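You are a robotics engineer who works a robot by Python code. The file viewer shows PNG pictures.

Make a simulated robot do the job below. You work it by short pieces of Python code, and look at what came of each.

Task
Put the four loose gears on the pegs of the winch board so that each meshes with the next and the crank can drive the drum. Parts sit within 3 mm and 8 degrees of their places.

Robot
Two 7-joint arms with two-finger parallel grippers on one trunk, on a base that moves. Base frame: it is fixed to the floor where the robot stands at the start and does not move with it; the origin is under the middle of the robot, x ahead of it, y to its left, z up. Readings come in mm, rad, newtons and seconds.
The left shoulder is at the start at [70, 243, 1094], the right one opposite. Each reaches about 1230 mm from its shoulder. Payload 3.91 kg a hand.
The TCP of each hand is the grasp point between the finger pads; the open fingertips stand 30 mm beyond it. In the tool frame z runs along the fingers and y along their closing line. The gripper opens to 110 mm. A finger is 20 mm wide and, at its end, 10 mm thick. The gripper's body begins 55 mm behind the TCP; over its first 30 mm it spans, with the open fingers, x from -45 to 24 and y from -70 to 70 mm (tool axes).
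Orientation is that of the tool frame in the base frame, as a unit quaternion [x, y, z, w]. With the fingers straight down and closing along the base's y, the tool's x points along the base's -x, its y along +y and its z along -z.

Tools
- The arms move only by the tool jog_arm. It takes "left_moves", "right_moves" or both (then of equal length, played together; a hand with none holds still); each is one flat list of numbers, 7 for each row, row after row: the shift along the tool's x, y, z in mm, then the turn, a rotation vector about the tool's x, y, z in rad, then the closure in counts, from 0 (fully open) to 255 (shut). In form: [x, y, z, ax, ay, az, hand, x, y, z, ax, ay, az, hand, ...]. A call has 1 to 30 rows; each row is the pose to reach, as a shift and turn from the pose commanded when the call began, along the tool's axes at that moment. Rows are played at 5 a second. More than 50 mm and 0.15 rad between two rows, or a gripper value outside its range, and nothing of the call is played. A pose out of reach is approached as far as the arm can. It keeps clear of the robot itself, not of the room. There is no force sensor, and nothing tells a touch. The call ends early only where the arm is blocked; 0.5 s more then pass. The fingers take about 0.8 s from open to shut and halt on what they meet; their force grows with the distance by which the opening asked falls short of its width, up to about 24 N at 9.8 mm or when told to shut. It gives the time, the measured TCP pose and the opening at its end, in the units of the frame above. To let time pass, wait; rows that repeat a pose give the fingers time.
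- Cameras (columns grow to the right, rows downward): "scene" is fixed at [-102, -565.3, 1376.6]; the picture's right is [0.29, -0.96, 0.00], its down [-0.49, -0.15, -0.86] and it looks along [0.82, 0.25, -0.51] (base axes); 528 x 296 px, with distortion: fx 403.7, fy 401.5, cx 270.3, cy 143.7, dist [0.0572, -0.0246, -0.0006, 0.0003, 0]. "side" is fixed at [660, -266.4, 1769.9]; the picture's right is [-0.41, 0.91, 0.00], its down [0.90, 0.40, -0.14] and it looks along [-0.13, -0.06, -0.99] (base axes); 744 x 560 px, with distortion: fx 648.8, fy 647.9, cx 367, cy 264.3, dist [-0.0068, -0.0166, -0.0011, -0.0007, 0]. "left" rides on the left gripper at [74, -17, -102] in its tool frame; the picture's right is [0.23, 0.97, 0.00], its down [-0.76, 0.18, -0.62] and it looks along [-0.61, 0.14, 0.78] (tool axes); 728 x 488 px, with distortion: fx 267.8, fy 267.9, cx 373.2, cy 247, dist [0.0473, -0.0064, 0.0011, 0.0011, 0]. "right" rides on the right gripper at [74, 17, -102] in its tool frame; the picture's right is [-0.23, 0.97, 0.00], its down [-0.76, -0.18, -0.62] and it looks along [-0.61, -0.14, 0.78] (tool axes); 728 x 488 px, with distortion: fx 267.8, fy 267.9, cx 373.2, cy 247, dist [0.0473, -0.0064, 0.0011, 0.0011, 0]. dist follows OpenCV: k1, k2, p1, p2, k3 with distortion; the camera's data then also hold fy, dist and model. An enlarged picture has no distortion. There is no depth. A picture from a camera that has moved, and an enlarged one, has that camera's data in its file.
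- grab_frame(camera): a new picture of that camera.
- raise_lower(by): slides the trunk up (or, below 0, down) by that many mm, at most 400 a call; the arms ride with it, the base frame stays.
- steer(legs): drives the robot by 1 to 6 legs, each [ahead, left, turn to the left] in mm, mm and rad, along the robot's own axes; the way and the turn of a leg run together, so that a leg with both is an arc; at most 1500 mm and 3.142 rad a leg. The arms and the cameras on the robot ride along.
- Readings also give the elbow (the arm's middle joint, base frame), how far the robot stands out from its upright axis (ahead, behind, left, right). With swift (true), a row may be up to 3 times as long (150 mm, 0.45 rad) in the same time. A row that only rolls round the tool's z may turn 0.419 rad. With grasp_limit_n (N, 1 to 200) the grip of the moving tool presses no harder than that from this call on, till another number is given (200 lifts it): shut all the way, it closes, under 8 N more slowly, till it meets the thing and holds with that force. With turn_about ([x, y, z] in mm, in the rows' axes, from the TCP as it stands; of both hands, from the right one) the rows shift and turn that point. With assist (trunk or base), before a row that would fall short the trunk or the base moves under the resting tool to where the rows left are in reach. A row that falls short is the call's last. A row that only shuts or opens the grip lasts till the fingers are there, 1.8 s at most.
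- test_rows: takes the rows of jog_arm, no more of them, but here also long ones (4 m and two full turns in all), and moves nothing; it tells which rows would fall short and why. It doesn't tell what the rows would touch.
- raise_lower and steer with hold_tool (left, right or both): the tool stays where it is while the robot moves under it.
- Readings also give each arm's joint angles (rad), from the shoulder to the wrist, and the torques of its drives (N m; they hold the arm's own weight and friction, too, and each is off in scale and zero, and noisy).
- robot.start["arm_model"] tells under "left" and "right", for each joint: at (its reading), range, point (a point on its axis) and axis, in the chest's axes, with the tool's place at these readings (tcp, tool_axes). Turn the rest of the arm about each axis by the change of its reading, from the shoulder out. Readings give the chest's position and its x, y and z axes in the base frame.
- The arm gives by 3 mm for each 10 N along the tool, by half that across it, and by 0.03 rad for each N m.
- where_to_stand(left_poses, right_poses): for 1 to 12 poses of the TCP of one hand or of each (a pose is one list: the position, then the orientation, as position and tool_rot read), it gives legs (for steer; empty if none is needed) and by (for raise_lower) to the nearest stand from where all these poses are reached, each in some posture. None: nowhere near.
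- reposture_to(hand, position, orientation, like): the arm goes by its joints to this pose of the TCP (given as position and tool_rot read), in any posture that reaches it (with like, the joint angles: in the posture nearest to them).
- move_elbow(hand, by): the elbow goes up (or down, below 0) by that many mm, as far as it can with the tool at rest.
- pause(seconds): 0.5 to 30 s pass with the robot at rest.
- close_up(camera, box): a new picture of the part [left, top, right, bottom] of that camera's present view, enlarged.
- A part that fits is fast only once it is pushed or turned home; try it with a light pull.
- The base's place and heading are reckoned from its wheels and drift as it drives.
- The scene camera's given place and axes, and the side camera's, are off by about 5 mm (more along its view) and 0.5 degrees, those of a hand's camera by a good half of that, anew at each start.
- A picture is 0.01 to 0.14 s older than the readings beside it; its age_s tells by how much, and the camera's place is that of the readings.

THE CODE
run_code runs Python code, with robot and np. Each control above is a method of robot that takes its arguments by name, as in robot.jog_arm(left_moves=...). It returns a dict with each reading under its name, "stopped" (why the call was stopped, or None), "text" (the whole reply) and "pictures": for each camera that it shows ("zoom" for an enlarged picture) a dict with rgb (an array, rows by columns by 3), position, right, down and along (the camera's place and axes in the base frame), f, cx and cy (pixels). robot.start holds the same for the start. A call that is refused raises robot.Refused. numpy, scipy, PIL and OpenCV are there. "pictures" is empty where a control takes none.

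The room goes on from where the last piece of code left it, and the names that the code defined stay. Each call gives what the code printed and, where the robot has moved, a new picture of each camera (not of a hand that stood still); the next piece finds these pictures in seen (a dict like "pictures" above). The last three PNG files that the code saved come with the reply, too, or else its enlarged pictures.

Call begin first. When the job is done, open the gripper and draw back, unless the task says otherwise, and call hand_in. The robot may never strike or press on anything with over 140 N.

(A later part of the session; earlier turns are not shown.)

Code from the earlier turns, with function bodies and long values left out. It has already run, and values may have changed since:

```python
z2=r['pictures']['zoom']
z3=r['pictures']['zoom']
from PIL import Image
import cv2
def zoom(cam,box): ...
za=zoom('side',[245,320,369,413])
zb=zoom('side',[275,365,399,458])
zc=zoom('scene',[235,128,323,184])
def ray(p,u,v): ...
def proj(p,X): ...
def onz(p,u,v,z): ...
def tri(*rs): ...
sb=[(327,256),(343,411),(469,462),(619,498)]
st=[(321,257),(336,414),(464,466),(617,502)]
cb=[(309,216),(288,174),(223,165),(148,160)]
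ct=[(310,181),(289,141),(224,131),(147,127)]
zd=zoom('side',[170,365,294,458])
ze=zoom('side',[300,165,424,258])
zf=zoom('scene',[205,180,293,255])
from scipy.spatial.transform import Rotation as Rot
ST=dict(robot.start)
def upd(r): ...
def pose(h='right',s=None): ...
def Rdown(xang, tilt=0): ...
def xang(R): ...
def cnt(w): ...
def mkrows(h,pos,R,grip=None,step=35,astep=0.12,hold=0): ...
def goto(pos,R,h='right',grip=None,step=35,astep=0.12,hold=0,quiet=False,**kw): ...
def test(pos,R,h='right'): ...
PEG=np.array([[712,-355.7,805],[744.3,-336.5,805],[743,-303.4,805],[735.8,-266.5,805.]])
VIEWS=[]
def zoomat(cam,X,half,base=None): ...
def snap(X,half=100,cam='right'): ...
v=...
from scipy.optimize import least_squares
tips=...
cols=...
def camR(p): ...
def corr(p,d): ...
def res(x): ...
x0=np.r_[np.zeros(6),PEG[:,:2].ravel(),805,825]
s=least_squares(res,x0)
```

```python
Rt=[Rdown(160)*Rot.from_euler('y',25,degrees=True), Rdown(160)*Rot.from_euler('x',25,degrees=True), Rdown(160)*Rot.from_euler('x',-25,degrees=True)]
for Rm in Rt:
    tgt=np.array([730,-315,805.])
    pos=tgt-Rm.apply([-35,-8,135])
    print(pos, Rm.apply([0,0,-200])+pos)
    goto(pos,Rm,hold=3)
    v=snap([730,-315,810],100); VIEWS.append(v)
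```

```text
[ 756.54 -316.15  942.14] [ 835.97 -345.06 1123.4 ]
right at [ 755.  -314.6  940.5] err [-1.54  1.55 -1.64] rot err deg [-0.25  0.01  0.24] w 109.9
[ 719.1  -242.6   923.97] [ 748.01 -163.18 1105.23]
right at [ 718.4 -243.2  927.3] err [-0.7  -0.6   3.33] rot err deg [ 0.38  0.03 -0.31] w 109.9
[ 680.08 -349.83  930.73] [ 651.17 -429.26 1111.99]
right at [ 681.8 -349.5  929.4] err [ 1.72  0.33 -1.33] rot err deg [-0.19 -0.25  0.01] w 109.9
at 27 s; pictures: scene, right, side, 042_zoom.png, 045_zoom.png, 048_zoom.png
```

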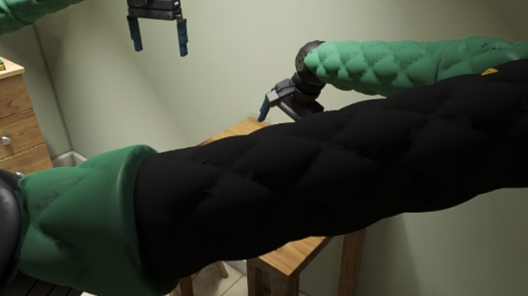

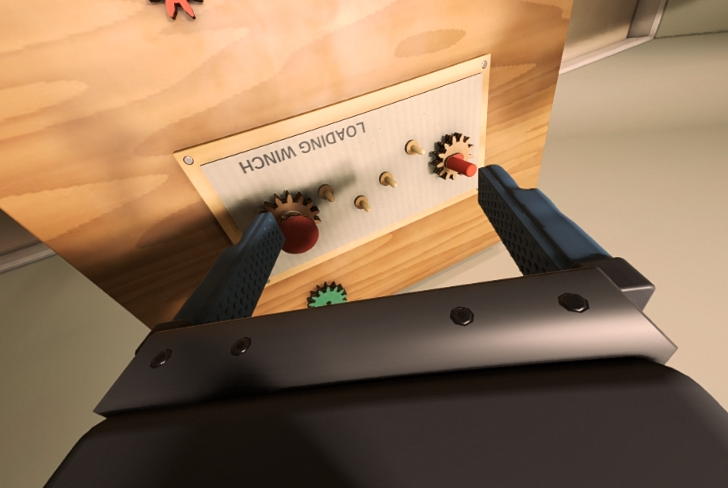

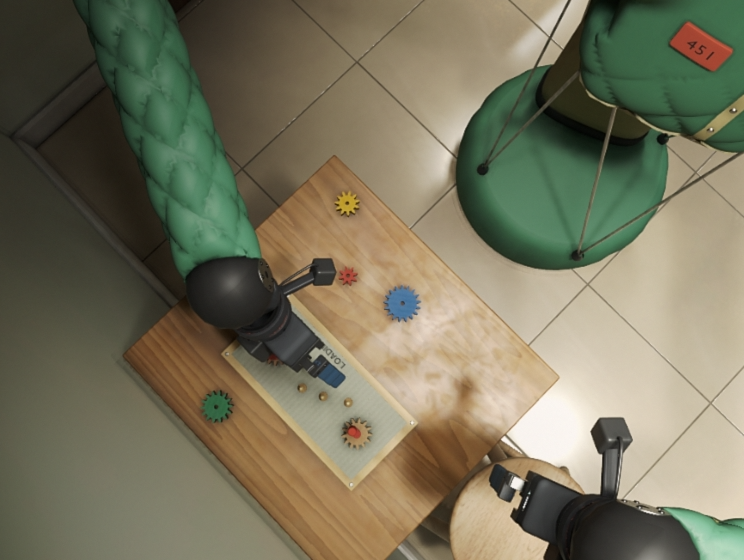

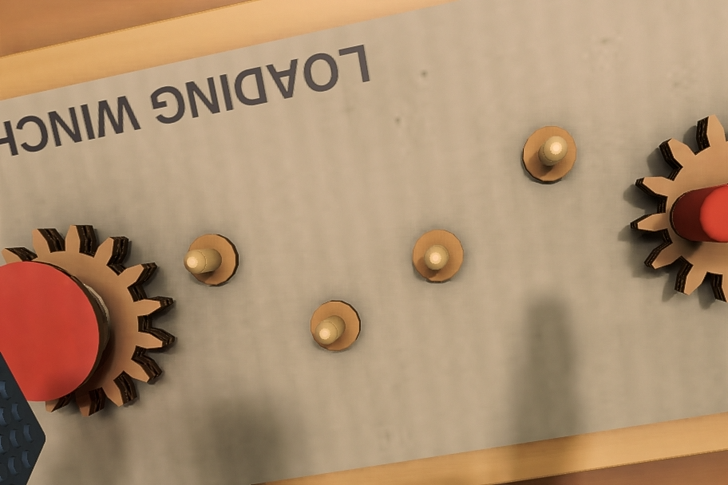

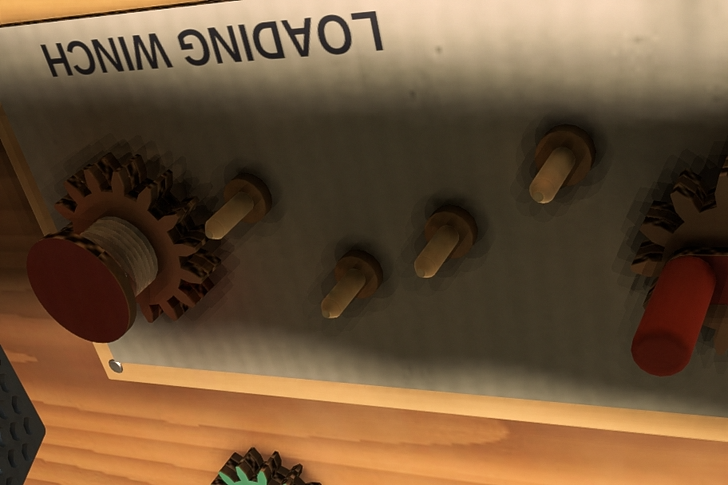

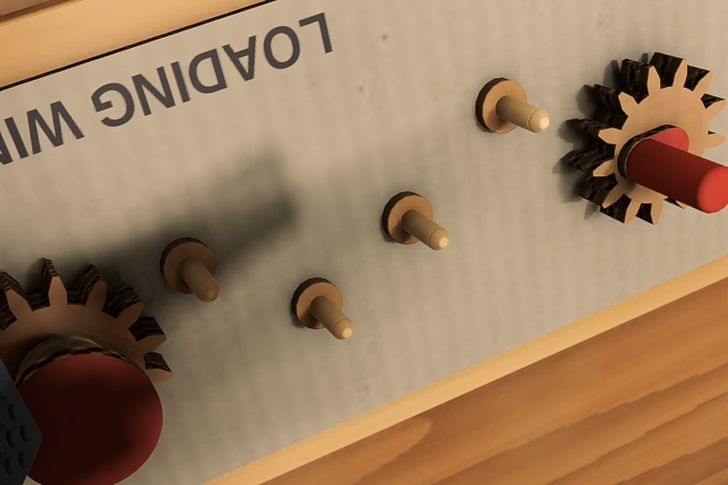

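```python
goto([700,-340,960],Rdown(160))
tips+=[[(192,261),(325,334),(435,257),(557,147)],[(212,232),(327,312),(421,271),(540,196)],[(211,295),(348,333),(444,242),(544,123)]]
cols+=[[(211,259),(335,325),(438,255),(550,153)],[(244,201),(357,276),(449,236),(563,158)],[(191,269),(319,306),(410,219),(504,106)]]
# extra plate features: far end of L's stroke (two corners -> centre), dark spot
spot={0:(407,47),1:(266,64),2:(203,184),3:(513,134),4:(514,272),5:(470,71),6:(424,73),7:(438,49),8:(385,37)}
Lend={0:(352,57),1:(236,114),2:(214,236),3:(474,94),4:(514,217),5:(414,56),6:(366,81),7:(379,50),8:(329,51)}
NV=9
def res(x):
    d=x[:6]; xy=x[6:14].reshape(4,2); zc_,zt=x[14:16]; ex=x[16:22].reshape(2,3); pv=x[22:].reshape(NV,6); out=[]
    for i,v in enumerate(VIEWS[:NV]):
        q=corr(corr(v['z'],d),pv[i])
        out+=list((proj(q,np.c_[xy,[zt]*4])-np.array(tips[i])).ravel()/.7)
        out+=list((proj(q,np.c_[xy,[zc_]*4])-np.array(cols[i])).ravel()/.8)
        out+=list((proj(q,ex)-np.array([spot[i],Lend[i]])).ravel()/.8)
    out+=list((pv/np.array([.3,.3,.3,.0015,.0015,.0015])).ravel())
    out+=list(d[:3]/3)+list(d[3:]/0.006)
    return np.array(out)
x0=np.r_[np.zeros(6),PEG[:,:2].ravel(),805,825,690,-290,800,690,-290,800,np.zeros(6*NV)]
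s=least_squares(res,x0,x_scale='jac')
print(s.x[:3],np.degrees(s.x[3:6]),s.x[6:14].reshape(4,2),s.x[14:22])
print(res(s.x)[:20*NV].reshape(NV,-1))
print(s.x[22:].reshape(NV,6)*[1,1,1,57.3,57.3,57.3])
print(np.sqrt(np.diag(np.linalg.inv(s.jac.T@s.jac)))[:16]*np.r_[1,1,1,57,57,57,np.ones(10)])
print(np.linalg.norm(np.diff(s.x[6:14].reshape(4,2),axis=0),axis=1))
```

```text
right at [ 699.6 -339.5  961. ] err [-0.4  0.5  1. ] rot err deg [ 0.13  0.09 -0.04] w 109.9
[ 0.27 -0.51  1.52] [-0.03 -0.1  -0.14] [[ 710.59 -353.45]
 [ 743.35 -334.24]
 [ 741.76 -300.76]
 [ 734.68 -263.36]] [ 797.07  816.13  700.48 -280.41  793.72  693.95 -293.96  794.22]
[[-1.93 -0.76  0.04 -0.32  0.97 -1.54  2.08  0.74  0.73 -0.1   0.78  0.04  0.09  1.   -0.64  0.26 -0.91  1.2  -0.7  -0.68]
 [-1.29  0.56  0.71 -1.24  0.33  0.79  0.81 -0.07 -0.64  0.9  -0.53  1.14 -0.35 -0.17  0.13 -1.62 -0.01  0.14 -0.06  0.11]
 [ 0.64 -0.12 -0.52  0.12  0.63  0.65  0.69  0.4   0.33  0.08  0.77  0.4  -0.1   0.76 -0.86 -0.44 -1.89 -0.73  0.32 -1.04]
 [ 0.13 -1.92  0.63 -2.42  0.45 -1.44 -0.35  1.66  1.    1.48  0.41  1.56  0.29  1.19 -0.39 -1.33 -0.09  0.3  -1.84  1.63]
 [-0.27  0.06  0.09 -0.71 -1.6  -1.64  0.1  -0.13  0.53  1.15 -0.25  0.94  0.33  1.3   1.42 -0.2  -0.78 -0.48  0.57 -0.68]
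 [-1.52 -0.22  0.09  0.25  1.43 -0.93  0.03  1.68 -0.38  1.15  0.03  0.56  0.98  0.07  0.28 -0.45 -0.58 -0.84 -0.12 -0.87]
 [ 0.76  0.73 -0.12 -0.63  0.62  0.85 -1.21  0.31  0.71 -0.33 -0.32  1.04 -0.38  0.04 -0.47 -0.4   0.25 -0.76  0.17 -1.91]
 [-1.23  1.07  0.65  0.46  0.93  0.8  -1.73 -0.14  2.05 -1.47 -0.47 -0.02 -0.28 -2.41 -0.31  0.14  0.77  1.19  0.33  0.35]
 [ 1.82  1.08 -1.2   0.43 -1.14  0.38 -0.16 -1.16 -0.95 -1.02  0.48 -0.27 -0.13  0.77  0.19 -0.15 -0.18 -0.48  0.54  0.67]]
[[ 0.26 -0.14 -0.22  0.05  0.08  0.05]
 [-0.15  0.08 -0.34 -0.   -0.09 -0.01]
 [ 0.08  0.15 -0.05 -0.02  0.    0.02]
 [ 0.13 -0.05  0.42 -0.11 -0.    0.08]
 [-0.11 -0.26  0.06  0.05  0.01 -0.05]
 [ 0.04  0.18 -0.22 -0.02  0.05 -0.04]
 [-0.03 -0.37 -0.04  0.17  0.   -0.03]
 [ 0.09  0.23  0.32 -0.08  0.07  0.02]
 [-0.3   0.18  0.09 -0.05 -0.12 -0.06]]
[0.5  0.7  1.19 0.11 0.15 0.19 0.31 0.33 0.26 0.27 0.23 0.22 0.27 0.3  0.68 0.65]
[37.97 33.51 38.07]
at 29 s; pictures: scene, right, side
```

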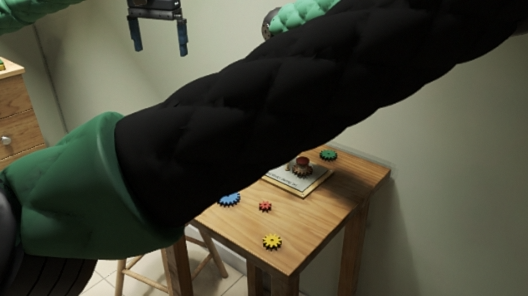

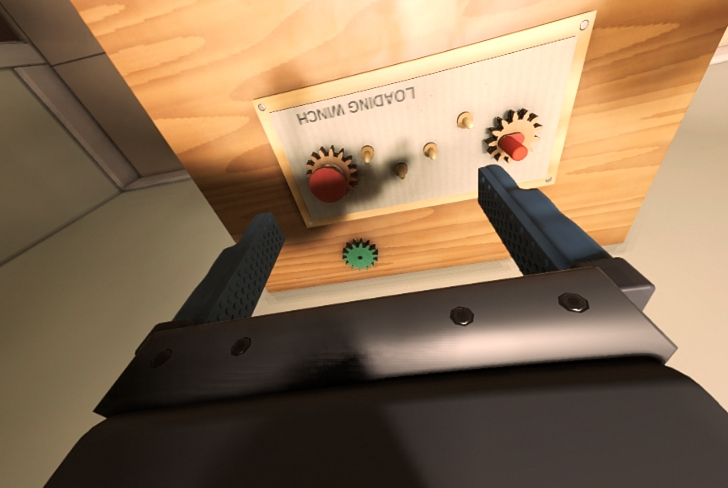

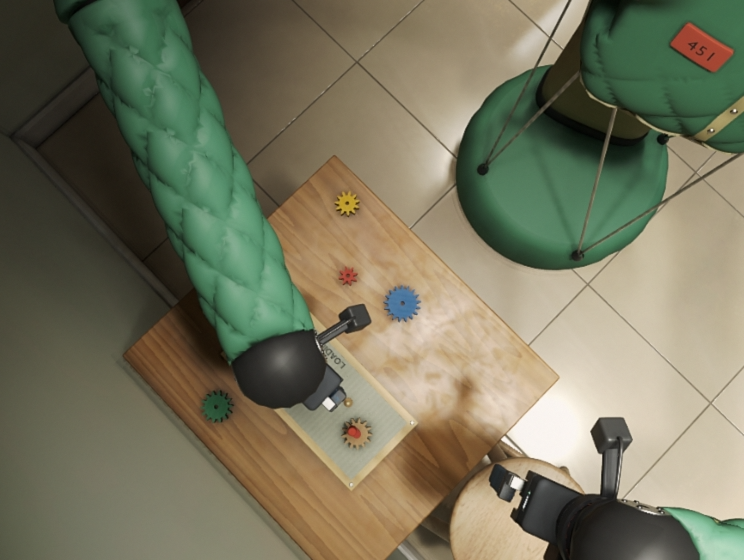

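```python
DCAM=s.x[:6].copy(); PXY=s.x[6:14].reshape(4,2).copy(); ZC,ZT=s.x[14:16]; PV=s.x[22:].reshape(NV,6).copy(); EX=s.x[16:22].reshape(2,3).copy()
def Q(i,k='z'): return corr(corr(VIEWS[i][k],DCAM),PV[i])
def rect(p,c,z,half,ppm=6):
    n=int(2*half*ppm); g=(np.arange(n)+.5)/ppm-half
    X,Y=np.meshgrid(c[0]+g,c[1]-g)   # x right, y up
    uv=proj(p,np.c_[X.ravel(),Y.ravel(),np.full(X.size,z)]).astype(np.float32)
    return cv2.remap(np.ascontiguousarray(p['rgb']),uv[:,0].reshape(n,n),uv[:,1].reshape(n,n),cv2.INTER_CUBIC)
# side camera correction
def rs(d):
    q=corr(za,d)
    o=list((proj(q,np.c_[PXY,[ZC]*4])-np.array(sb)).ravel())+list((proj(q,np.c_[PXY,[ZT]*4])-np.array(st)).ravel())
    o+=list((proj(q,EX)-np.array([(613,340),(576,294)])).ravel())
    return np.r_[o,d[:3]/np.array([5,5,10]),d[3:]/.009]
ss=least_squares(rs,np.zeros(6),x_scale='jac'); DS=ss.x; print(DS[:3],np.degrees(DS[3:]),ss.fun)
def rs(d):
    q=corr(zc,d)
    o=list((proj(q,np.c_[PXY,[ZC]*4])-np.array(cb)).ravel())+list((proj(q,np.c_[PXY,[ZT]*4])-np.array(ct)).ravel())
    return np.r_[o,d[:3]/np.array([5,5,10]),d[3:]/.009]
ss=least_squares(rs,np.zeros(6),x_scale='jac'); DC=ss.x; print(DC[:3],np.degrees(DC[3:]),ss.fun)
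print('blue',tri(ray(corr(z2,DS),475,463),ray(corr(zf,DC),180,63)))
print('red',tri(ray(corr(z2,DS),270,359),ray(corr(zf,DC),328,97)))
print('yellow',tri(ray(corr(ze,DS),283,233),ray(corr(zf,DC),354,237)))
print('green',tri(ray(corr(zd,DS),277,253),ray(corr(z3,DC),407,116)))
print('drumtop',tri(ray(corr(za,DS),171,171),ray(corr(zc,DC),389,169)))
print('cranktop',tri(ray(corr(zb,DS),462,404),ray(corr(zc,DC),127,43)))
ims=[rect(corr(za,DS),(706,-392),809,32),rect(Q(6),(706,-392),809,32),rect(Q(0),(706,-392),809,32)]
ims2=[rect(corr(zb,DS),(770,-235),809,32),rect(Q(3),(770,-235),809,32),rect(Q(8),(770,-235),809,32)]
Image.fromarray(np.vstack([np.hstack(ims),np.hstack(ims2)])).save('a.png')
```

```text
[-1.82  2.15 -4.34] [ 0.22  0.1  -0.02] [ 1.46  0.29  0.09 -0.13  0.01 -0.74  0.11 -0.32 -0.42 -0.06 -0.55  0.62 -0.12  0.02 -0.    1.18  0.67 -0.05 -1.24 -0.85 -0.36  0.43 -0.43  0.42
  0.2  -0.04]
[-2.08  3.75 -2.9 ] [-0.2  -0.25  0.07] [-0.1  -0.46  0.82 -0.7   0.31 -0.82 -0.26 -0.38 -0.35  1.43  0.35 -0.2  -0.77  0.82 -0.04  0.34 -0.42  0.75 -0.29 -0.39 -0.48  0.13]
blue (array([ 567.08, -249.55,  794.29]), [0.36317668038899487, 0.363176680389044])
red (array([ 562.33, -342.08,  794.96]), [0.1810164956818177, 0.1810164956815963])
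yellow (array([ 460.43, -389.1 ,  795.79]), [0.03825010862452367, 0.03825010862457363])
green (array([ 820.87, -439.05,  790.19]), [0.8255090541593795, 0.8255090541593668])
drumtop (array([ 705.78, -392.85,  834.33]), [0.2562026252921108, 0.2562026252920492])
cranktop (array([ 766.04, -242.27,  843.62]), [0.26362712851530673, 0.26362712851516495])
at 29 s; pictures: a.png
```

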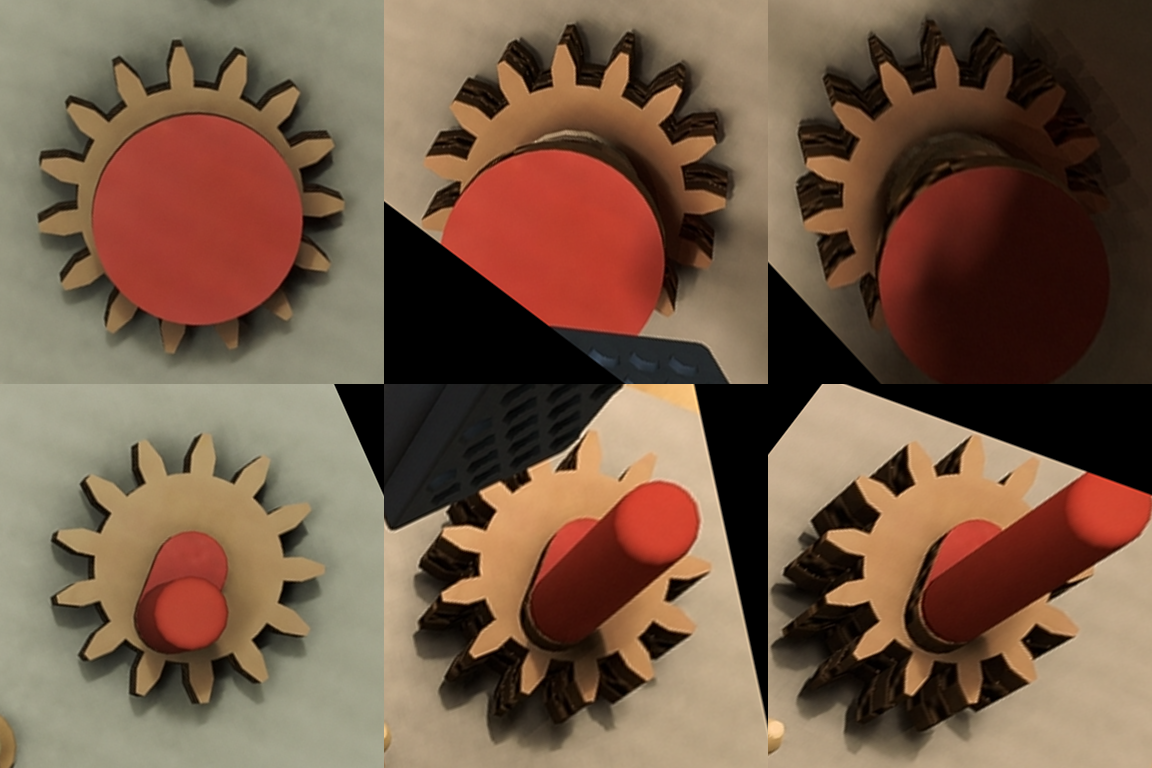

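```python
GP={'yellow':np.array([460.4,-389.1,795.]),'red':np.array([562.3,-342.1,795.]),'blue':np.array([567.1,-249.6,795.]),'green':np.array([820.5,-438.5,795.])}
NT={'yellow':11,'green':14,'red':8,'blue':17,'drum':15,'crank':13}
goto([480,-385,900],Rdown(160),grip=cnt(70),hold=3)
vy=snap(GP['yellow'],61)
vr=zoomat('right',GP['red'],61)
Image.fromarray(np.hstack([rect(corr(vy['z'],DCAM),GP['yellow'],795,24,12),rect(corr(ze,DS),GP['yellow'],795,24,12)])).save('a.png')
Image.fromarray(vy['z']['rgb']).save('b.png')
```

```text
right at [ 479.7 -387.3  900.8] err [-0.3 -2.3  0.8] rot err deg [ 0.11 -0.02 -0.04] w 70.0
at 31 s; pictures: scene, right, side, a.png, b.png
```

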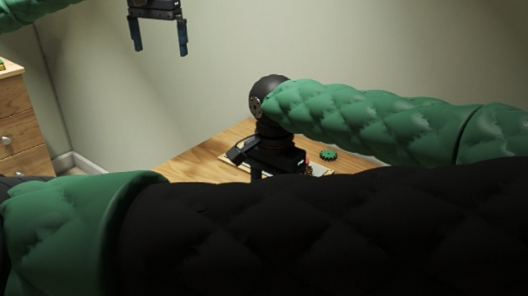

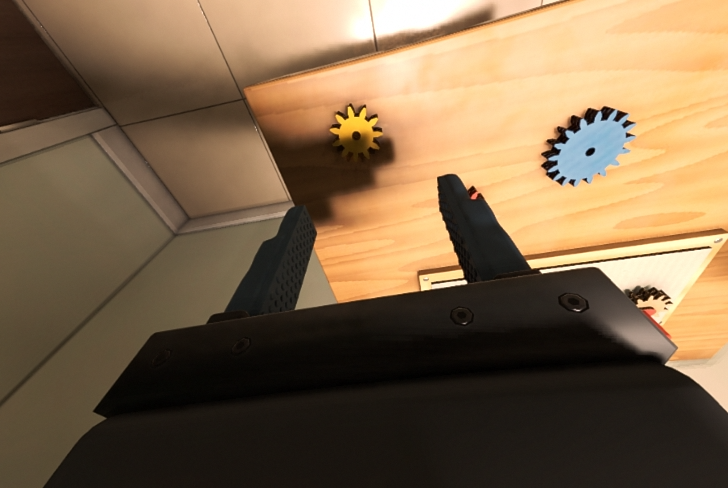

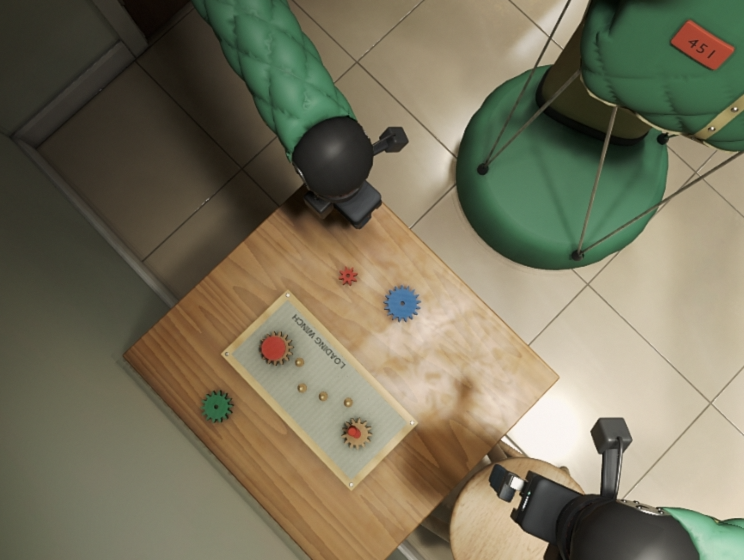

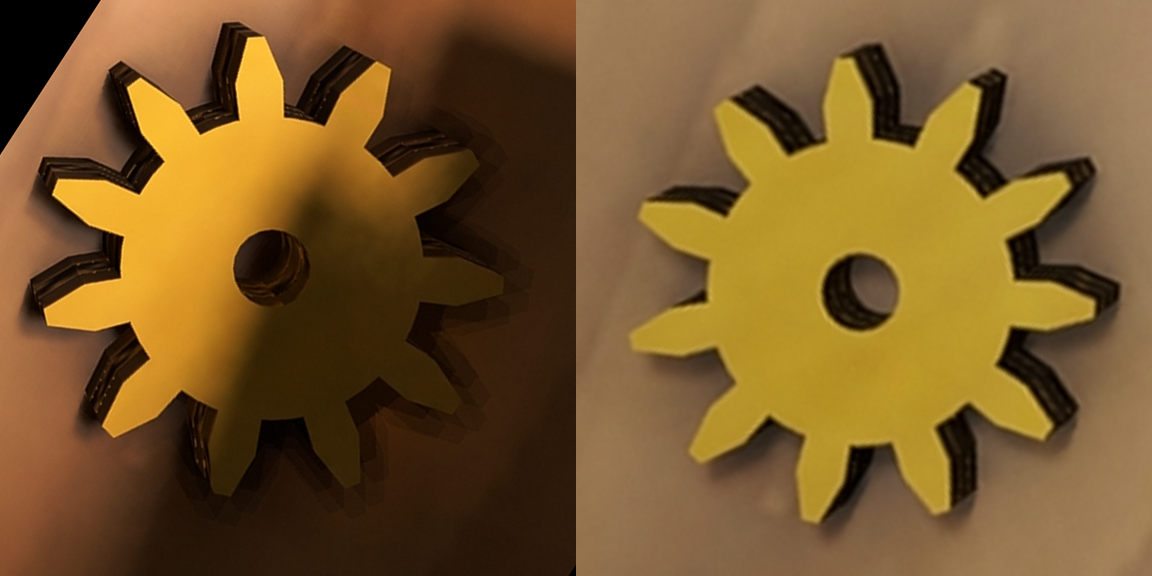

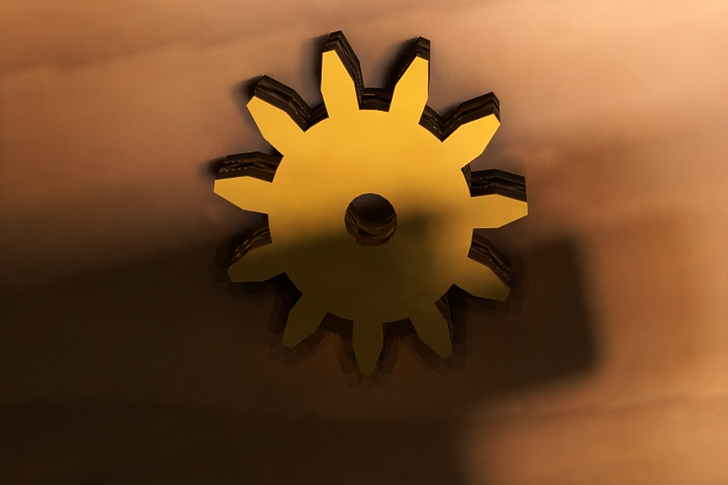

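```python
from scipy.ndimage import map_coordinates,gaussian_filter,gaussian_filter1d
def gpoly(N):
    rp=1.5*N; rr=rp-3.75; P=[]
    prof=[(np.sqrt(rr**2-1.8**2),1.8),(rp-0.3,2.0),(rp+3,0.75)]
    tooth=[(r,-w) for r,w in prof]+[(r,w) for r,w in prof[::-1]]
    for k in range(N):
        a=2*np.pi*k/N; c,s_=np.cos(a),np.sin(a)
        for r,w in tooth: P.append((r*c-w*s_,r*s_+w*c))
        a2=a+np.pi/N; P.append((rr*np.cos(a2),rr*np.sin(a2)))
    return np.array(P)
def gsamp(N,hole=True,ds=0.8):
    P=gpoly(N); pts=[];nr=[]
    for a,b in zip(P,np.roll(P,-1,0)):
        L=np.linalg.norm(b-a); t=(b-a)/L; n=max(1,int(L/ds)-1)
        for i in range(n):
            pts.append(a+t*(L*(i+1)/(n+1))); nr.append((t[1],-t[0]))
    if hole:
        for a in np.linspace(0,2*np.pi,30,endpoint=False):
            pts.append((3.25*np.cos(a),3.25*np.sin(a))); nr.append((-np.cos(a),-np.sin(a)))
    return np.array(pts),np.array(nr)
def gworld(x,pts):
    # x: cx,cy,z,phase(deg),tiltx,tilty(deg)
    R=Rot.from_rotvec(np.radians([x[4],x[5],0]))*Rot.from_euler('z',x[3],degrees=True)
    return R.apply(np.c_[pts,np.zeros(len(pts))])+x[:3]
def feat(p):
    im=gaussian_filter(p['rgb'].astype(float),(0.7,0.7,0)); return np.log(im+12)
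def edges(p,F,x,pts,nr,win):
    ts=np.linspace(-win-.3,win+.3,41)
    W=gworld(x,(pts[:,None,:]+ts[None,:,None]*nr[:,None,:]).reshape(-1,2))
    uv=proj(p,W); H,Wd=F.shape[:2]
    ok=((uv[:,0]>1)&(uv[:,0]<Wd-2)&(uv[:,1]>1)&(uv[:,1]<H-2)).reshape(len(pts),-1).all(1)
    I=np.stack([map_coordinates(F[...,c],[uv[:,1],uv[:,0]],order=1,mode='nearest') for c in range(3)],-1).reshape(len(pts),len(ts),3)
    I=np.sqrt(np.exp(I))
    G=np.linalg.norm(np.gradient(I,ts,axis=1),axis=2)
    Gw=G*np.exp(-0.5*(ts/win)**2)
    j=np.clip(Gw.argmax(1),1,len(ts)-2); ii=np.arange(len(pts))
    a,b,c=G[ii,j-1],G[ii,j],G[ii,j+1]
    off=np.clip(0.5*(a-c)/(a-2*b+c-1e-9),-1,1)
    t=ts[j]+off*(ts[1]-ts[0])
    w=np.clip(b/np.percentile(b[ok],60),0,1)*ok if ok.any() else ok*0.
    return t,w
def gscore(ps,Fs,x,pts,nr):
    sc=0
    for p,F in zip(ps,Fs):
        H,Wd=F.shape[:2]
        def smp(q):
            uv=proj(p,gworld(x,q)); return F[np.clip(uv[:,1].round().astype(int),0,H-1),np.clip(uv[:,0].round().astype(int),0,Wd-1)]
        sc+=np.minimum(np.linalg.norm(smp(pts-.5*nr)-smp(pts+.5*nr),axis=1),1.0).mean()
    return sc
def gfit(ps,N,x0,free=(0,1,3),hole=True,search=0,phase=False,show=None,quiet=False):
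    pts,nr=gsamp(N,hole); Fs=[feat(p) for p in ps]; x=np.r_[x0,np.zeros(6-len(x0))].astype(float); free=list(free)
    if search or phase:
        best=(-1,None); g=np.arange(-search,search+.01,.7) if search else [0]
        for dx in g:
            for dy in g:
                for ph in (np.arange(0,360/N,360/N/12) if phase else [0]):
                    y=x+[dx,dy,0,ph,0,0]; sc=gscore(ps,Fs,y,pts[::3],nr[::3])
                    if sc>best[0]: best=(sc,y)
        x=best[1]
    dil=0
    for win in (.9,.7,.5,.4,.3,.3):
        obs=[]
        for p,F in zip(ps,Fs):
            t,w=edges(p,F,x,pts,nr,win)
            uv=proj(p,gworld(x,pts+t[:,None]*nr)); uv2=proj(p,gworld(x,pts+t[:,None]*nr+0.1*np.c_[-nr[:,1],nr[:,0]])); uv3=proj(p,gworld(x,pts+(t[:,None]+.1)*nr))
            tg=uv2-uv; nn=np.c_[tg[:,1],-tg[:,0]]; nn/=((uv3-uv)*nn).sum(1)[:,None]*10
            obs.append((p,uv,nn,w))
        def rr(y):
            xx=x.copy(); xx[free]=y[:-1]
            W=gworld(xx,pts+y[-1]*nr)
            return np.concatenate([((proj(p,W)-uv)*nn).sum(1)*w for p,uv,nn,w in obs]+[[y[-1]*.5]])
        so=least_squares(rr,np.r_[x[free],dil],loss='cauchy',f_scale=0.1)
        x[free]=so.x[:-1]; dil=so.x[-1]
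    w=np.concatenate([o[3] for o in obs]); rsd=so.fun[:-1][w>.5]
    x[3]%=360/N
    if not quiet: print('N',N,'fit',x,'dil %.2f med %.3f inl %.2f'%(dil,np.median(abs(rsd)),(abs(rsd)<.2).mean()))
    if show:
        ims=[overlay(p,[(N,x)]) for p in ps]; h=max(i.shape[0] for i in ims)
        Image.fromarray(np.hstack([np.pad(i,((0,h-i.shape[0]),(0,0),(0,0))) for i in ims])).save(show)
    return x
def overlay(p,L,pegs=False):
    im=np.ascontiguousarray(p['rgb']).copy()
    for N,x in L:
        x=np.r_[x,np.zeros(6-len(x))]
        cv2.polylines(im,[(proj(p,gworld(x,gpoly(N)))*16).astype(np.int32)],True,(0,255,255),1,cv2.LINE_AA,4)
        a=np.linspace(0,6.283,30); cv2.polylines(im,[(proj(p,gworld(x,3.25*np.c_[np.cos(a),np.sin(a)]))*16).astype(np.int32)],True,(0,255,255),1,cv2.LINE_AA,4)
    if pegs:
        a=np.linspace(0,6.283,30)
        for c in PXY:
            for z,r in ((ZC,7),(ZT,1.5)):
                cv2.polylines(im,[(proj(p,np.c_[c[0]+r*np.cos(a),c[1]+r*np.sin(a),a*0+z])*16).astype(np.int32)],True,(255,0,255),1,cv2.LINE_AA,4)
    return im
G={}
G['yellow']=gfit([corr(vy['z'],DCAM)],11,[459,-387.5,795,94],free=(0,1,2,3),search=1,show='a.png')
gfit([corr(ze,DS)],11,[459,-389.5,795,94],search=1)
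G['drum']=gfit([corr(za,DS),Q(6),Q(0),Q(5)],15,[705.7,-392.8,809,93],free=(0,1,2,3),hole=False,show='b.png')
G['crank']=gfit([corr(zb,DS),Q(3),Q(8),Q(5)],13,[769.5,-233.7,809,83],free=(0,1,2,3),hole=False,search=1,show='c.png')
print(np.linalg.norm(G['drum'][:2]-PXY[0]),np.linalg.norm(G['crank'][:2]-PXY[3]))
G['red']=gfit([corr(z2,DS)],8,[562.3,-342,795,0],search=1,phase=True)
G['blue']=gfit([corr(z2,DS)],17,[567,-249.6,795,0],search=1,phase=True)
G['green']=gfit([corr(zd,DS)],14,[820.5,-438.5,795,0],search=1.5,phase=True)
```

```text
N 11 fit [ 459.63 -388.06  792.16   28.52    0.      0.  ] dil 0.03 med 0.053 inl 1.00
N 11 fit [ 460.13 -389.44  795.     28.58    0.      0.  ] dil 0.04 med 0.051 inl 1.00
N 15 fit [ 705.61 -393.45  808.28   22.17    0.      0.  ] dil 0.04 med 0.081 inl 0.95
N 13 fit [ 769.56 -233.64  809.3    27.12    0.      0.  ] dil 0.04 med 0.062 inl 0.96
40.30670831560163 45.817381610098934
N 8 fit [ 562.31 -341.99  795.     38.41    0.      0.  ] dil 0.01 med 0.037 inl 1.00
N 17 fit [ 567.15 -249.5   795.     14.24    0.      0.  ] dil -0.00 med 0.033 inl 0.98
N 14 fit [ 820.41 -438.96  795.     14.37    0.      0.  ] dil 0.02 med 0.044 inl 1.00
at 31 s; pictures: a.png
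```

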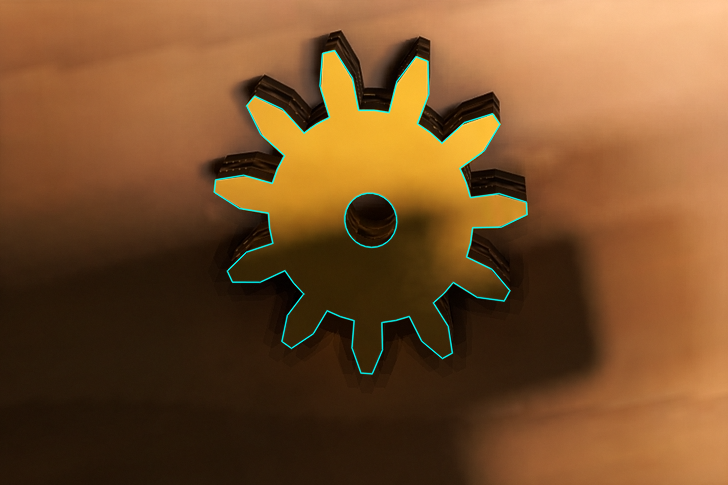

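```python
from matplotlib.path import Path
```

```text
Traceback (most recent call last):
  File "code15", line 2, in <module>
    from matplotlib.path import Path
ModuleNotFoundError: No module named 'matplotlib'
at 31 s; pictures: none, as the robot has not moved
```

```python
from scipy.ndimage import distance_transform_edt as edt
SDF={}
def sdf(N):
    if N not in SDF:
        n=1600; im=np.zeros((n,n),np.uint8); cv2.fillPoly(im,[((gpoly(N)*20+800)*16).astype(np.int32)],1,8,4)
        SDF[N]=(edt(1-im)-edt(im))/20.
    return SDF[N]
def dense(N):
    P=gpoly(N); return np.concatenate([P+(np.roll(P,-1,0)-P)*t for t in np.linspace(0,1,6,endpoint=False)])
def rot2(a): a=np.radians(a); return np.array([[np.cos(a),-np.sin(a)],[np.sin(a),np.cos(a)]])
def gap(N1,c1,a1,N2,c2,a2):
    q=(dense(N2)@rot2(a2).T+np.array(c2[:2])-np.array(c1[:2]))@rot2(a1)
    q=q[np.abs(q).max(1)<39]
    return map_coordinates(sdf(N1),[q[:,1]*20+800,q[:,0]*20+800],order=1).min()
def mesh(N1,c1,a1,N2,c2):
    d=np.array(c2[:2])-np.array(c1[:2]); al=np.degrees(np.arctan2(d[1],d[0]))
    u=(a1-al)*N1/360; return (al+180+(0.5-u)*360/N2)%(360/N2)
gfit([corr(za,DS)],15,G['drum'],hole=False); gfit([corr(zb,DS)],13,G['crank'],hole=False)
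for i in (0,5,6): gfit([Q(i)],15,G['drum'],hole=False)
CH=['drum','yellow','green','red','blue','crank']
CEN={'drum':G['drum'][:2],'yellow':PXY[0],'green':PXY[1],'red':PXY[2],'blue':PXY[3],'crank':G['crank'][:2]}
a=G['drum'][3]
for n1,n2 in zip(CH,CH[1:]):
    b=mesh(NT[n1],CEN[n1],a,NT[n2],CEN[n2])
    us=np.linspace(-.3,.3,13)
    print(n2,'ideal %.1f'%b,np.array([gap(NT[n1],CEN[n1],a,NT[n2],CEN[n2],b+u*360/NT[n2]) for u in us]))
    a=b
print('crank is',G['crank'][3],'mismatch in pitches',((G['crank'][3]-a)*13/360+.5)%1-.5)
Image.fromarray(np.hstack([overlay(corr(za,DS),[(15,G['drum'])],True)[:485],overlay(Q(6),[(15,G['drum']),(13,G['crank'])],True)])).save('a.png')
```

```text
N 15 fit [ 705.8  -393.5   808.28   22.16    0.      0.  ] dil 0.03 med 0.044 inl 1.00
N 13 fit [ 769.53 -233.7   809.3    27.17    0.      0.  ] dil 0.04 med 0.043 inl 1.00
N 15 fit [ 705.49 -393.57  808.28   22.09    0.      0.  ] dil 0.05 med 0.051 inl 0.99
N 15 fit [ 705.56 -393.31  808.28   21.95    0.      0.  ] dil 0.03 med 0.047 inl 0.99
N 15 fit [ 705.3  -393.26  808.28   22.07    0.      0.  ] dil 0.04 med 0.051 inl 1.00
yellow ideal 2.1 [-1.51 -1.03 -0.56 -0.09  0.45  0.87  1.24  0.78  0.33 -0.15 -0.62 -1.11 -1.61]
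green ideal 14.1 [-1.61 -1.17 -0.73 -0.31  0.15  0.57  0.79  0.38 -0.08 -0.52 -0.8  -1.26 -1.59]
red ideal 27.8 [-1.59 -1.26 -0.82 -0.36  0.12  0.37  0.76  0.52  0.08 -0.39 -0.83 -1.26 -1.63]
blue ideal 8.0 [-1.68 -1.21 -0.79 -0.3   0.13  0.59  0.83  0.38 -0.1  -0.56 -1.   -1.43 -1.87]
crank ideal 27.5 [-1.58 -1.11 -0.63 -0.27  0.22  0.68  1.06  0.6   0.16 -0.25 -0.71 -1.14 -1.6 ]
crank is 27.119416932544283 mismatch in pitches -0.01419759854150826
at 31 s; pictures: a.png
```

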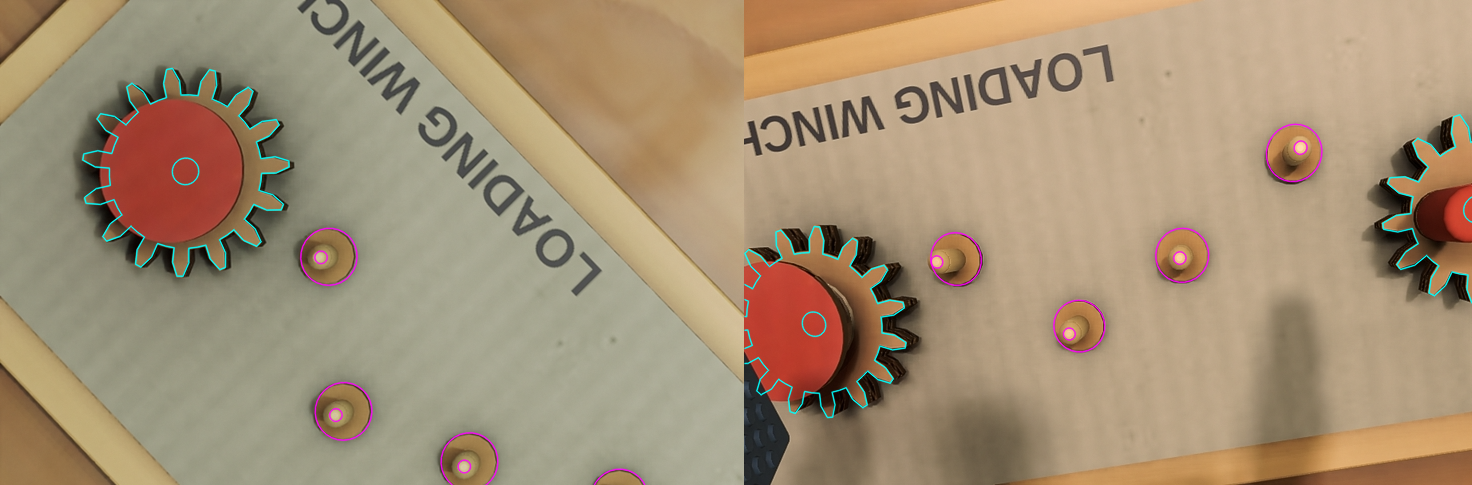

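```python
TPH={'yellow':2.1,'green':14.1,'red':27.8,'blue':8.0}
goto([459.7,-388.2,850],Rdown(134.9),grip=cnt(56),hold=3)
vy2=snap(G['yellow'][:3],61)
x=gfit([corr(vy2['z'],DCAM)],11,G['yellow'],free=(0,1,2,3),search=1)
x=gfit([corr(vy2['z'],DCAM),corr(vy['z'],DCAM)],11,G['yellow'],free=(0,1,2,3),show='a.png')
zf2=zoomat('right',pose()[0]+[0,0,-30],100)
Image.fromarray(zf2['rgb']).save('b.png')
```

```text
right at [ 460.8 -387.3  848.6] err [ 1.1  0.9 -1.4] rot err deg [-0.02  0.26  0.43] w 55.9
N 11 fit [ 459.14 -388.81  789.41   29.23    0.      0.  ] dil 0.04 med 0.079 inl 0.87
N 11 fit [ 459.77 -388.21  791.39   28.54    0.      0.  ] dil 0.03 med 0.067 inl 0.90
at 32 s; pictures: scene, right, side, a.png, b.png
```

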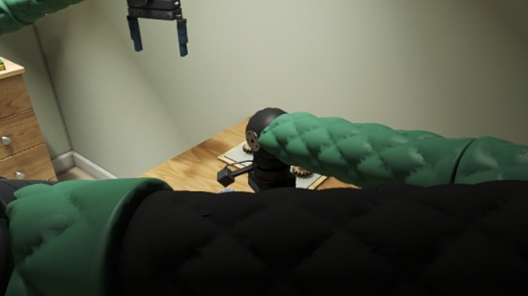

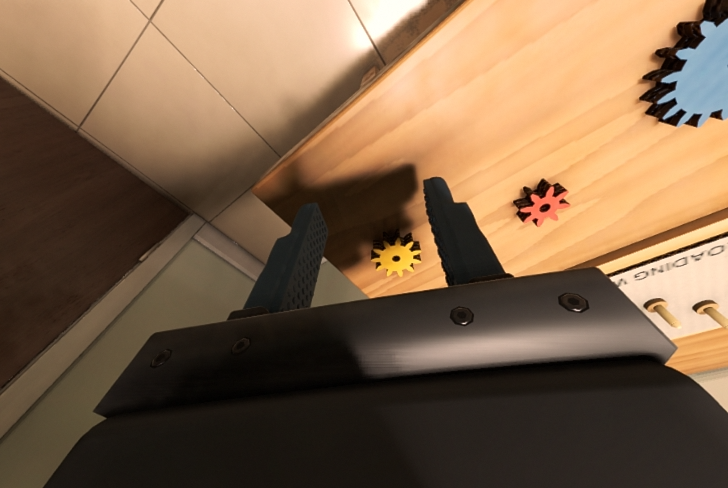

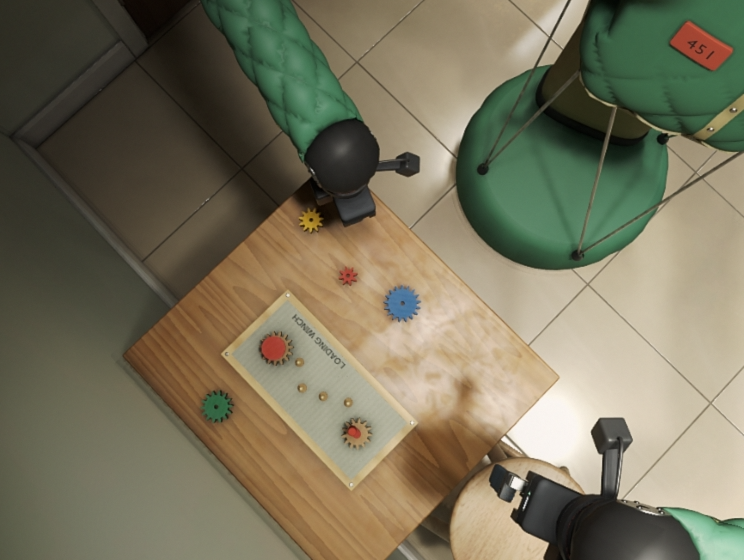

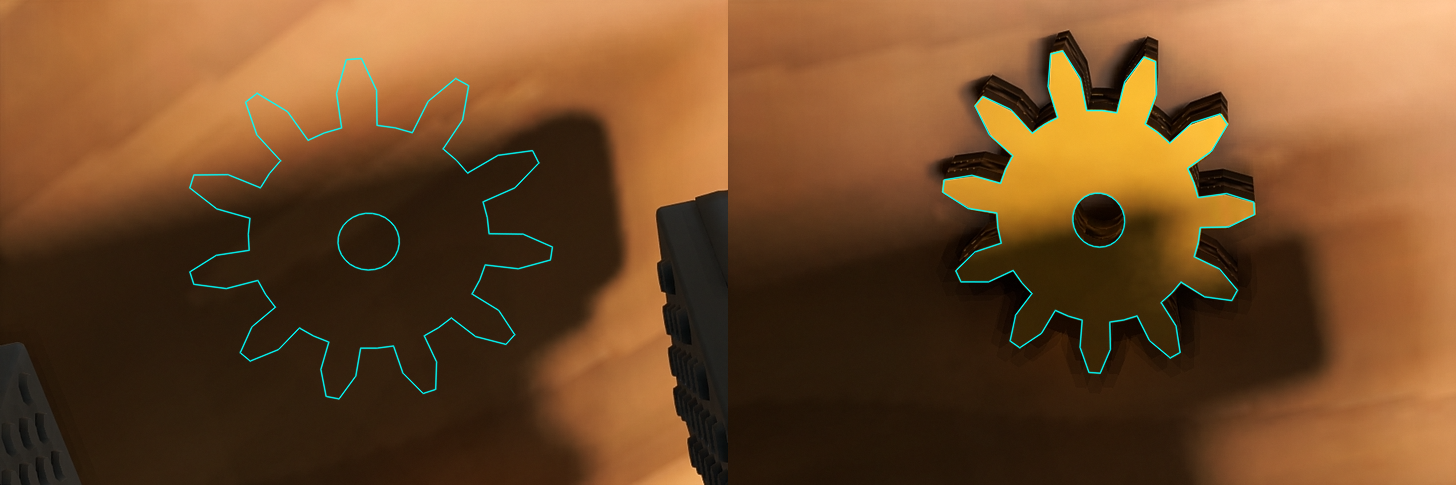

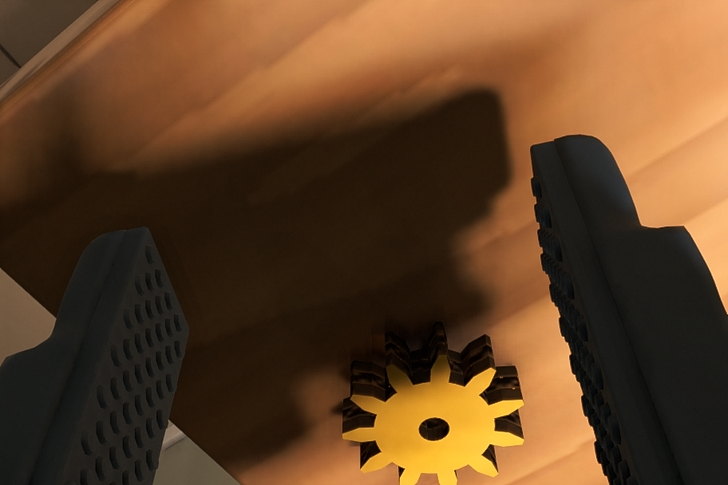

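```python
print(ST['text'])
pf=corr(seen['right'],DCAM)
Y=onz(pf,396,258,792.2); print(Y, onz(corr(seen['side'],DS),310,219,792.2))
vy3=snap(Y,61)
x=gfit([corr(vy3['z'],DCAM)],11,[*Y,0],free=(0,1,2,3),search=1.5,phase=True,show='a.png')
zs=zoomat('side',Y,62); gfit([corr(zs,DS)],11,x,search=1.5)
for n in ('red','blue','green'):
    zs=zoomat('side',G[n][:3],62); G[n]=gfit([corr(zs,DS)],NT[n],[*G[n][:2],792.2,G[n][3]],search=1.5)
for n in ('drum','crank'):
    zs=zoomat('side',G[n][:3],62); gfit([corr(zs,DS)],NT[n],G[n],hole=False)
zr=zoomat('right',G['red'][:3],61); gfit([corr(zr,DCAM)],8,G['red'],free=(0,1,2,3),search=1.5,show='b.png')
r=upd(robot.pause(seconds=1))
```

```text
t: 32.3
left_position: [719.6, -31.4, 1094.7]
left_tool_rot: [0.0, 1.0, 0.001, -0.001]
left_width: 109.9
left_joint angles: [1.59, 0.405, -1.216, 1.758, -1.489, 1.92, -1.772]
left_joint torques: [50.02, -0.6, 18.61, -4.74, 0.35, 0.35, 0.09]
left_elbow: [581.5, 424.5, 1116.7]
right_position: [460.8, -387.3, 848.6]
right_tool_rot: [0.38, 0.925, -0.001, -0.002]
right_width: 55.9
right_joint angles: [-0.614, 1.747, 0.417, 2.477, 1.494, -1.333, 1.784]
right_joint torques: [16.76, 31.2, 17.64, 3.16, 0.02, -0.09, 0.12]
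right_elbow: [163.6, -769.1, 1164.1]
right joints allow a turn about the tool's z of: [1.222, -4.712]
trunk travel left (down, up): [-539.0, 401.0]
robot x, y, heading: [1.3, 0.4, -0.001]
stands out: [773.0, 270.0, 506.0, 866.0]
chest position: [8.0, -3.4, 1092.7]
chest axes: [[1.0, 0.0, -0.0081], [0.0, 1.0, 0.0031], [0.0081, -0.0031, 1.0]]
[ 505.7  -429.85  792.2 ] [ 505.75 -431.74  792.2 ]
N 11 fit [ 505.46 -429.45  793.34   22.12    0.      0.  ] dil 0.03 med 0.045 inl 1.00
N 11 fit [ 506.46 -429.55  793.34   22.18    0.      0.  ] dil 0.03 med 0.050 inl 1.00
N 8 fit [ 562.09 -342.14  792.2    38.58    0.      0.  ] dil 0.01 med 0.036 inl 1.00
N 17 fit [ 567.05 -249.27  792.2    14.23    0.      0.  ] dil 0.02 med 0.043 inl 1.00
N 14 fit [ 820.8  -439.5   792.2    14.38    0.      0.  ] dil 0.03 med 0.047 inl 1.00
N 15 fit [ 705.76 -393.56  808.28   22.16    0.      0.  ] dil 0.02 med 0.045 inl 1.00
N 13 fit [ 769.52 -233.69  809.3    27.14    0.      0.  ] dil 0.04 med 0.038 inl 1.00
N 8 fit [ 561.24 -342.08  793.16   38.58    0.      0.  ] dil 0.01 med 0.035 inl 1.00
at 33 s; pictures: scene, side, a.png, b.png
```

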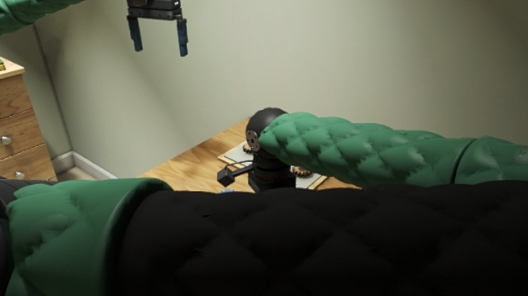

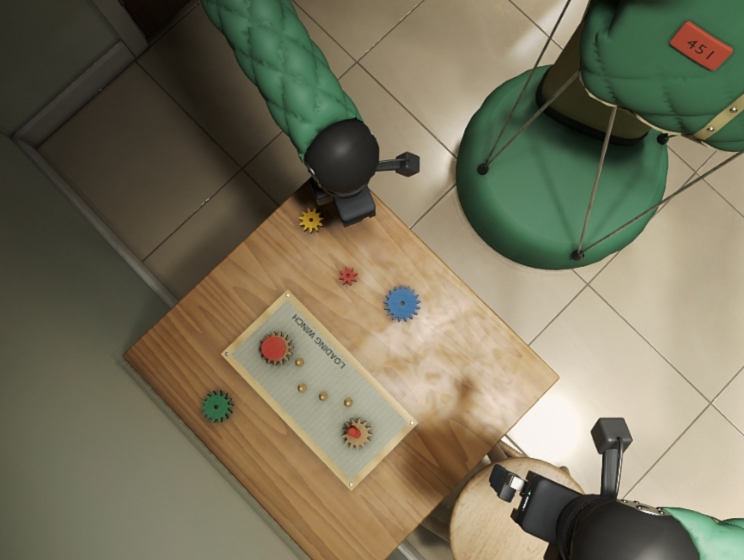

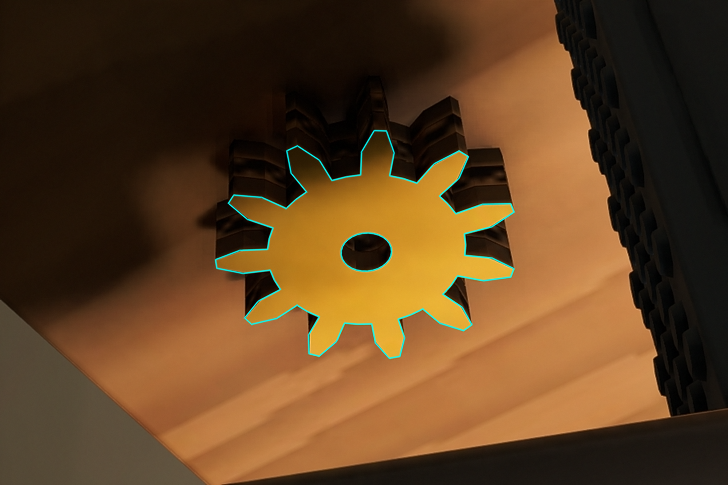

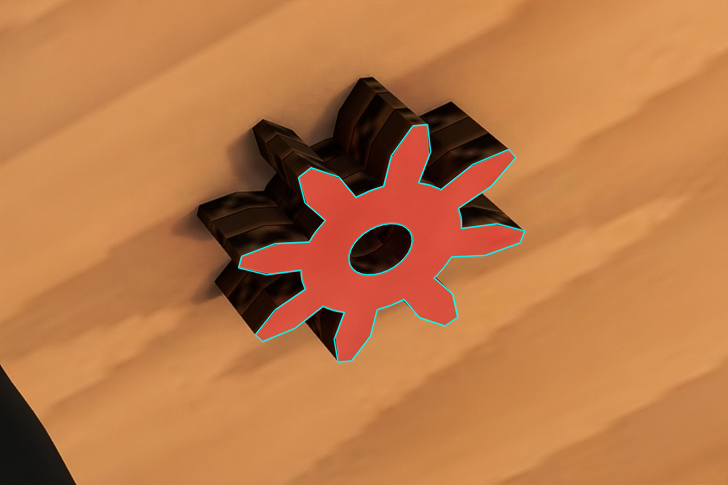

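```python
G['yellow']=x.copy()
q=corr(zr,DCAM); T=onz(q,420,125,793.16); print('thickness',T,tri(ray(q,366,78),(T,np.array([0,0,1.]))))
def totool(X,s=None):
    p,Rm=pose('right',s); return Rm.inv().apply(np.array(X)-p)
q=corr(zf2,DCAM); p,Rm=pose()
for uv in [(148,228),(187,330),(531,145)]:
    o,d=ray(q,*uv); o=Rm.inv().apply(o-p); d=Rm.inv().apply(d); print(uv,o+d*(30-o[2])/d[2])
goto([505.5,-429.5,850],Rdown(161.2),hold=3)
vy2=snap(G['yellow'][:3],61)
x=gfit([corr(vy2['z'],DCAM)],11,G['yellow'],free=(0,1,2,3),search=1,show='a.png')
```

```text
thickness [ 551.93 -330.35  793.16] (array([ 551.93, -330.38,  781.45]), [0.031104583153157426, 0.03110458315325113])
(148, 228) [ 10.   -31.32  30.  ]
(187, 330) [ -9.26 -31.76  30.  ]
(531, 145) [10.35 26.75 30.  ]
right at [ 506.3 -428.6  850.1] err [0.8 0.9 0.1] rot err deg [-0.15 -0.21 -0.2 ] w 55.9
N 11 fit [ 506.35 -429.01  792.47   22.11    0.      0.  ] dil 0.07 med 0.045 inl 0.98
at 35 s; pictures: scene, right, side, a.png
```

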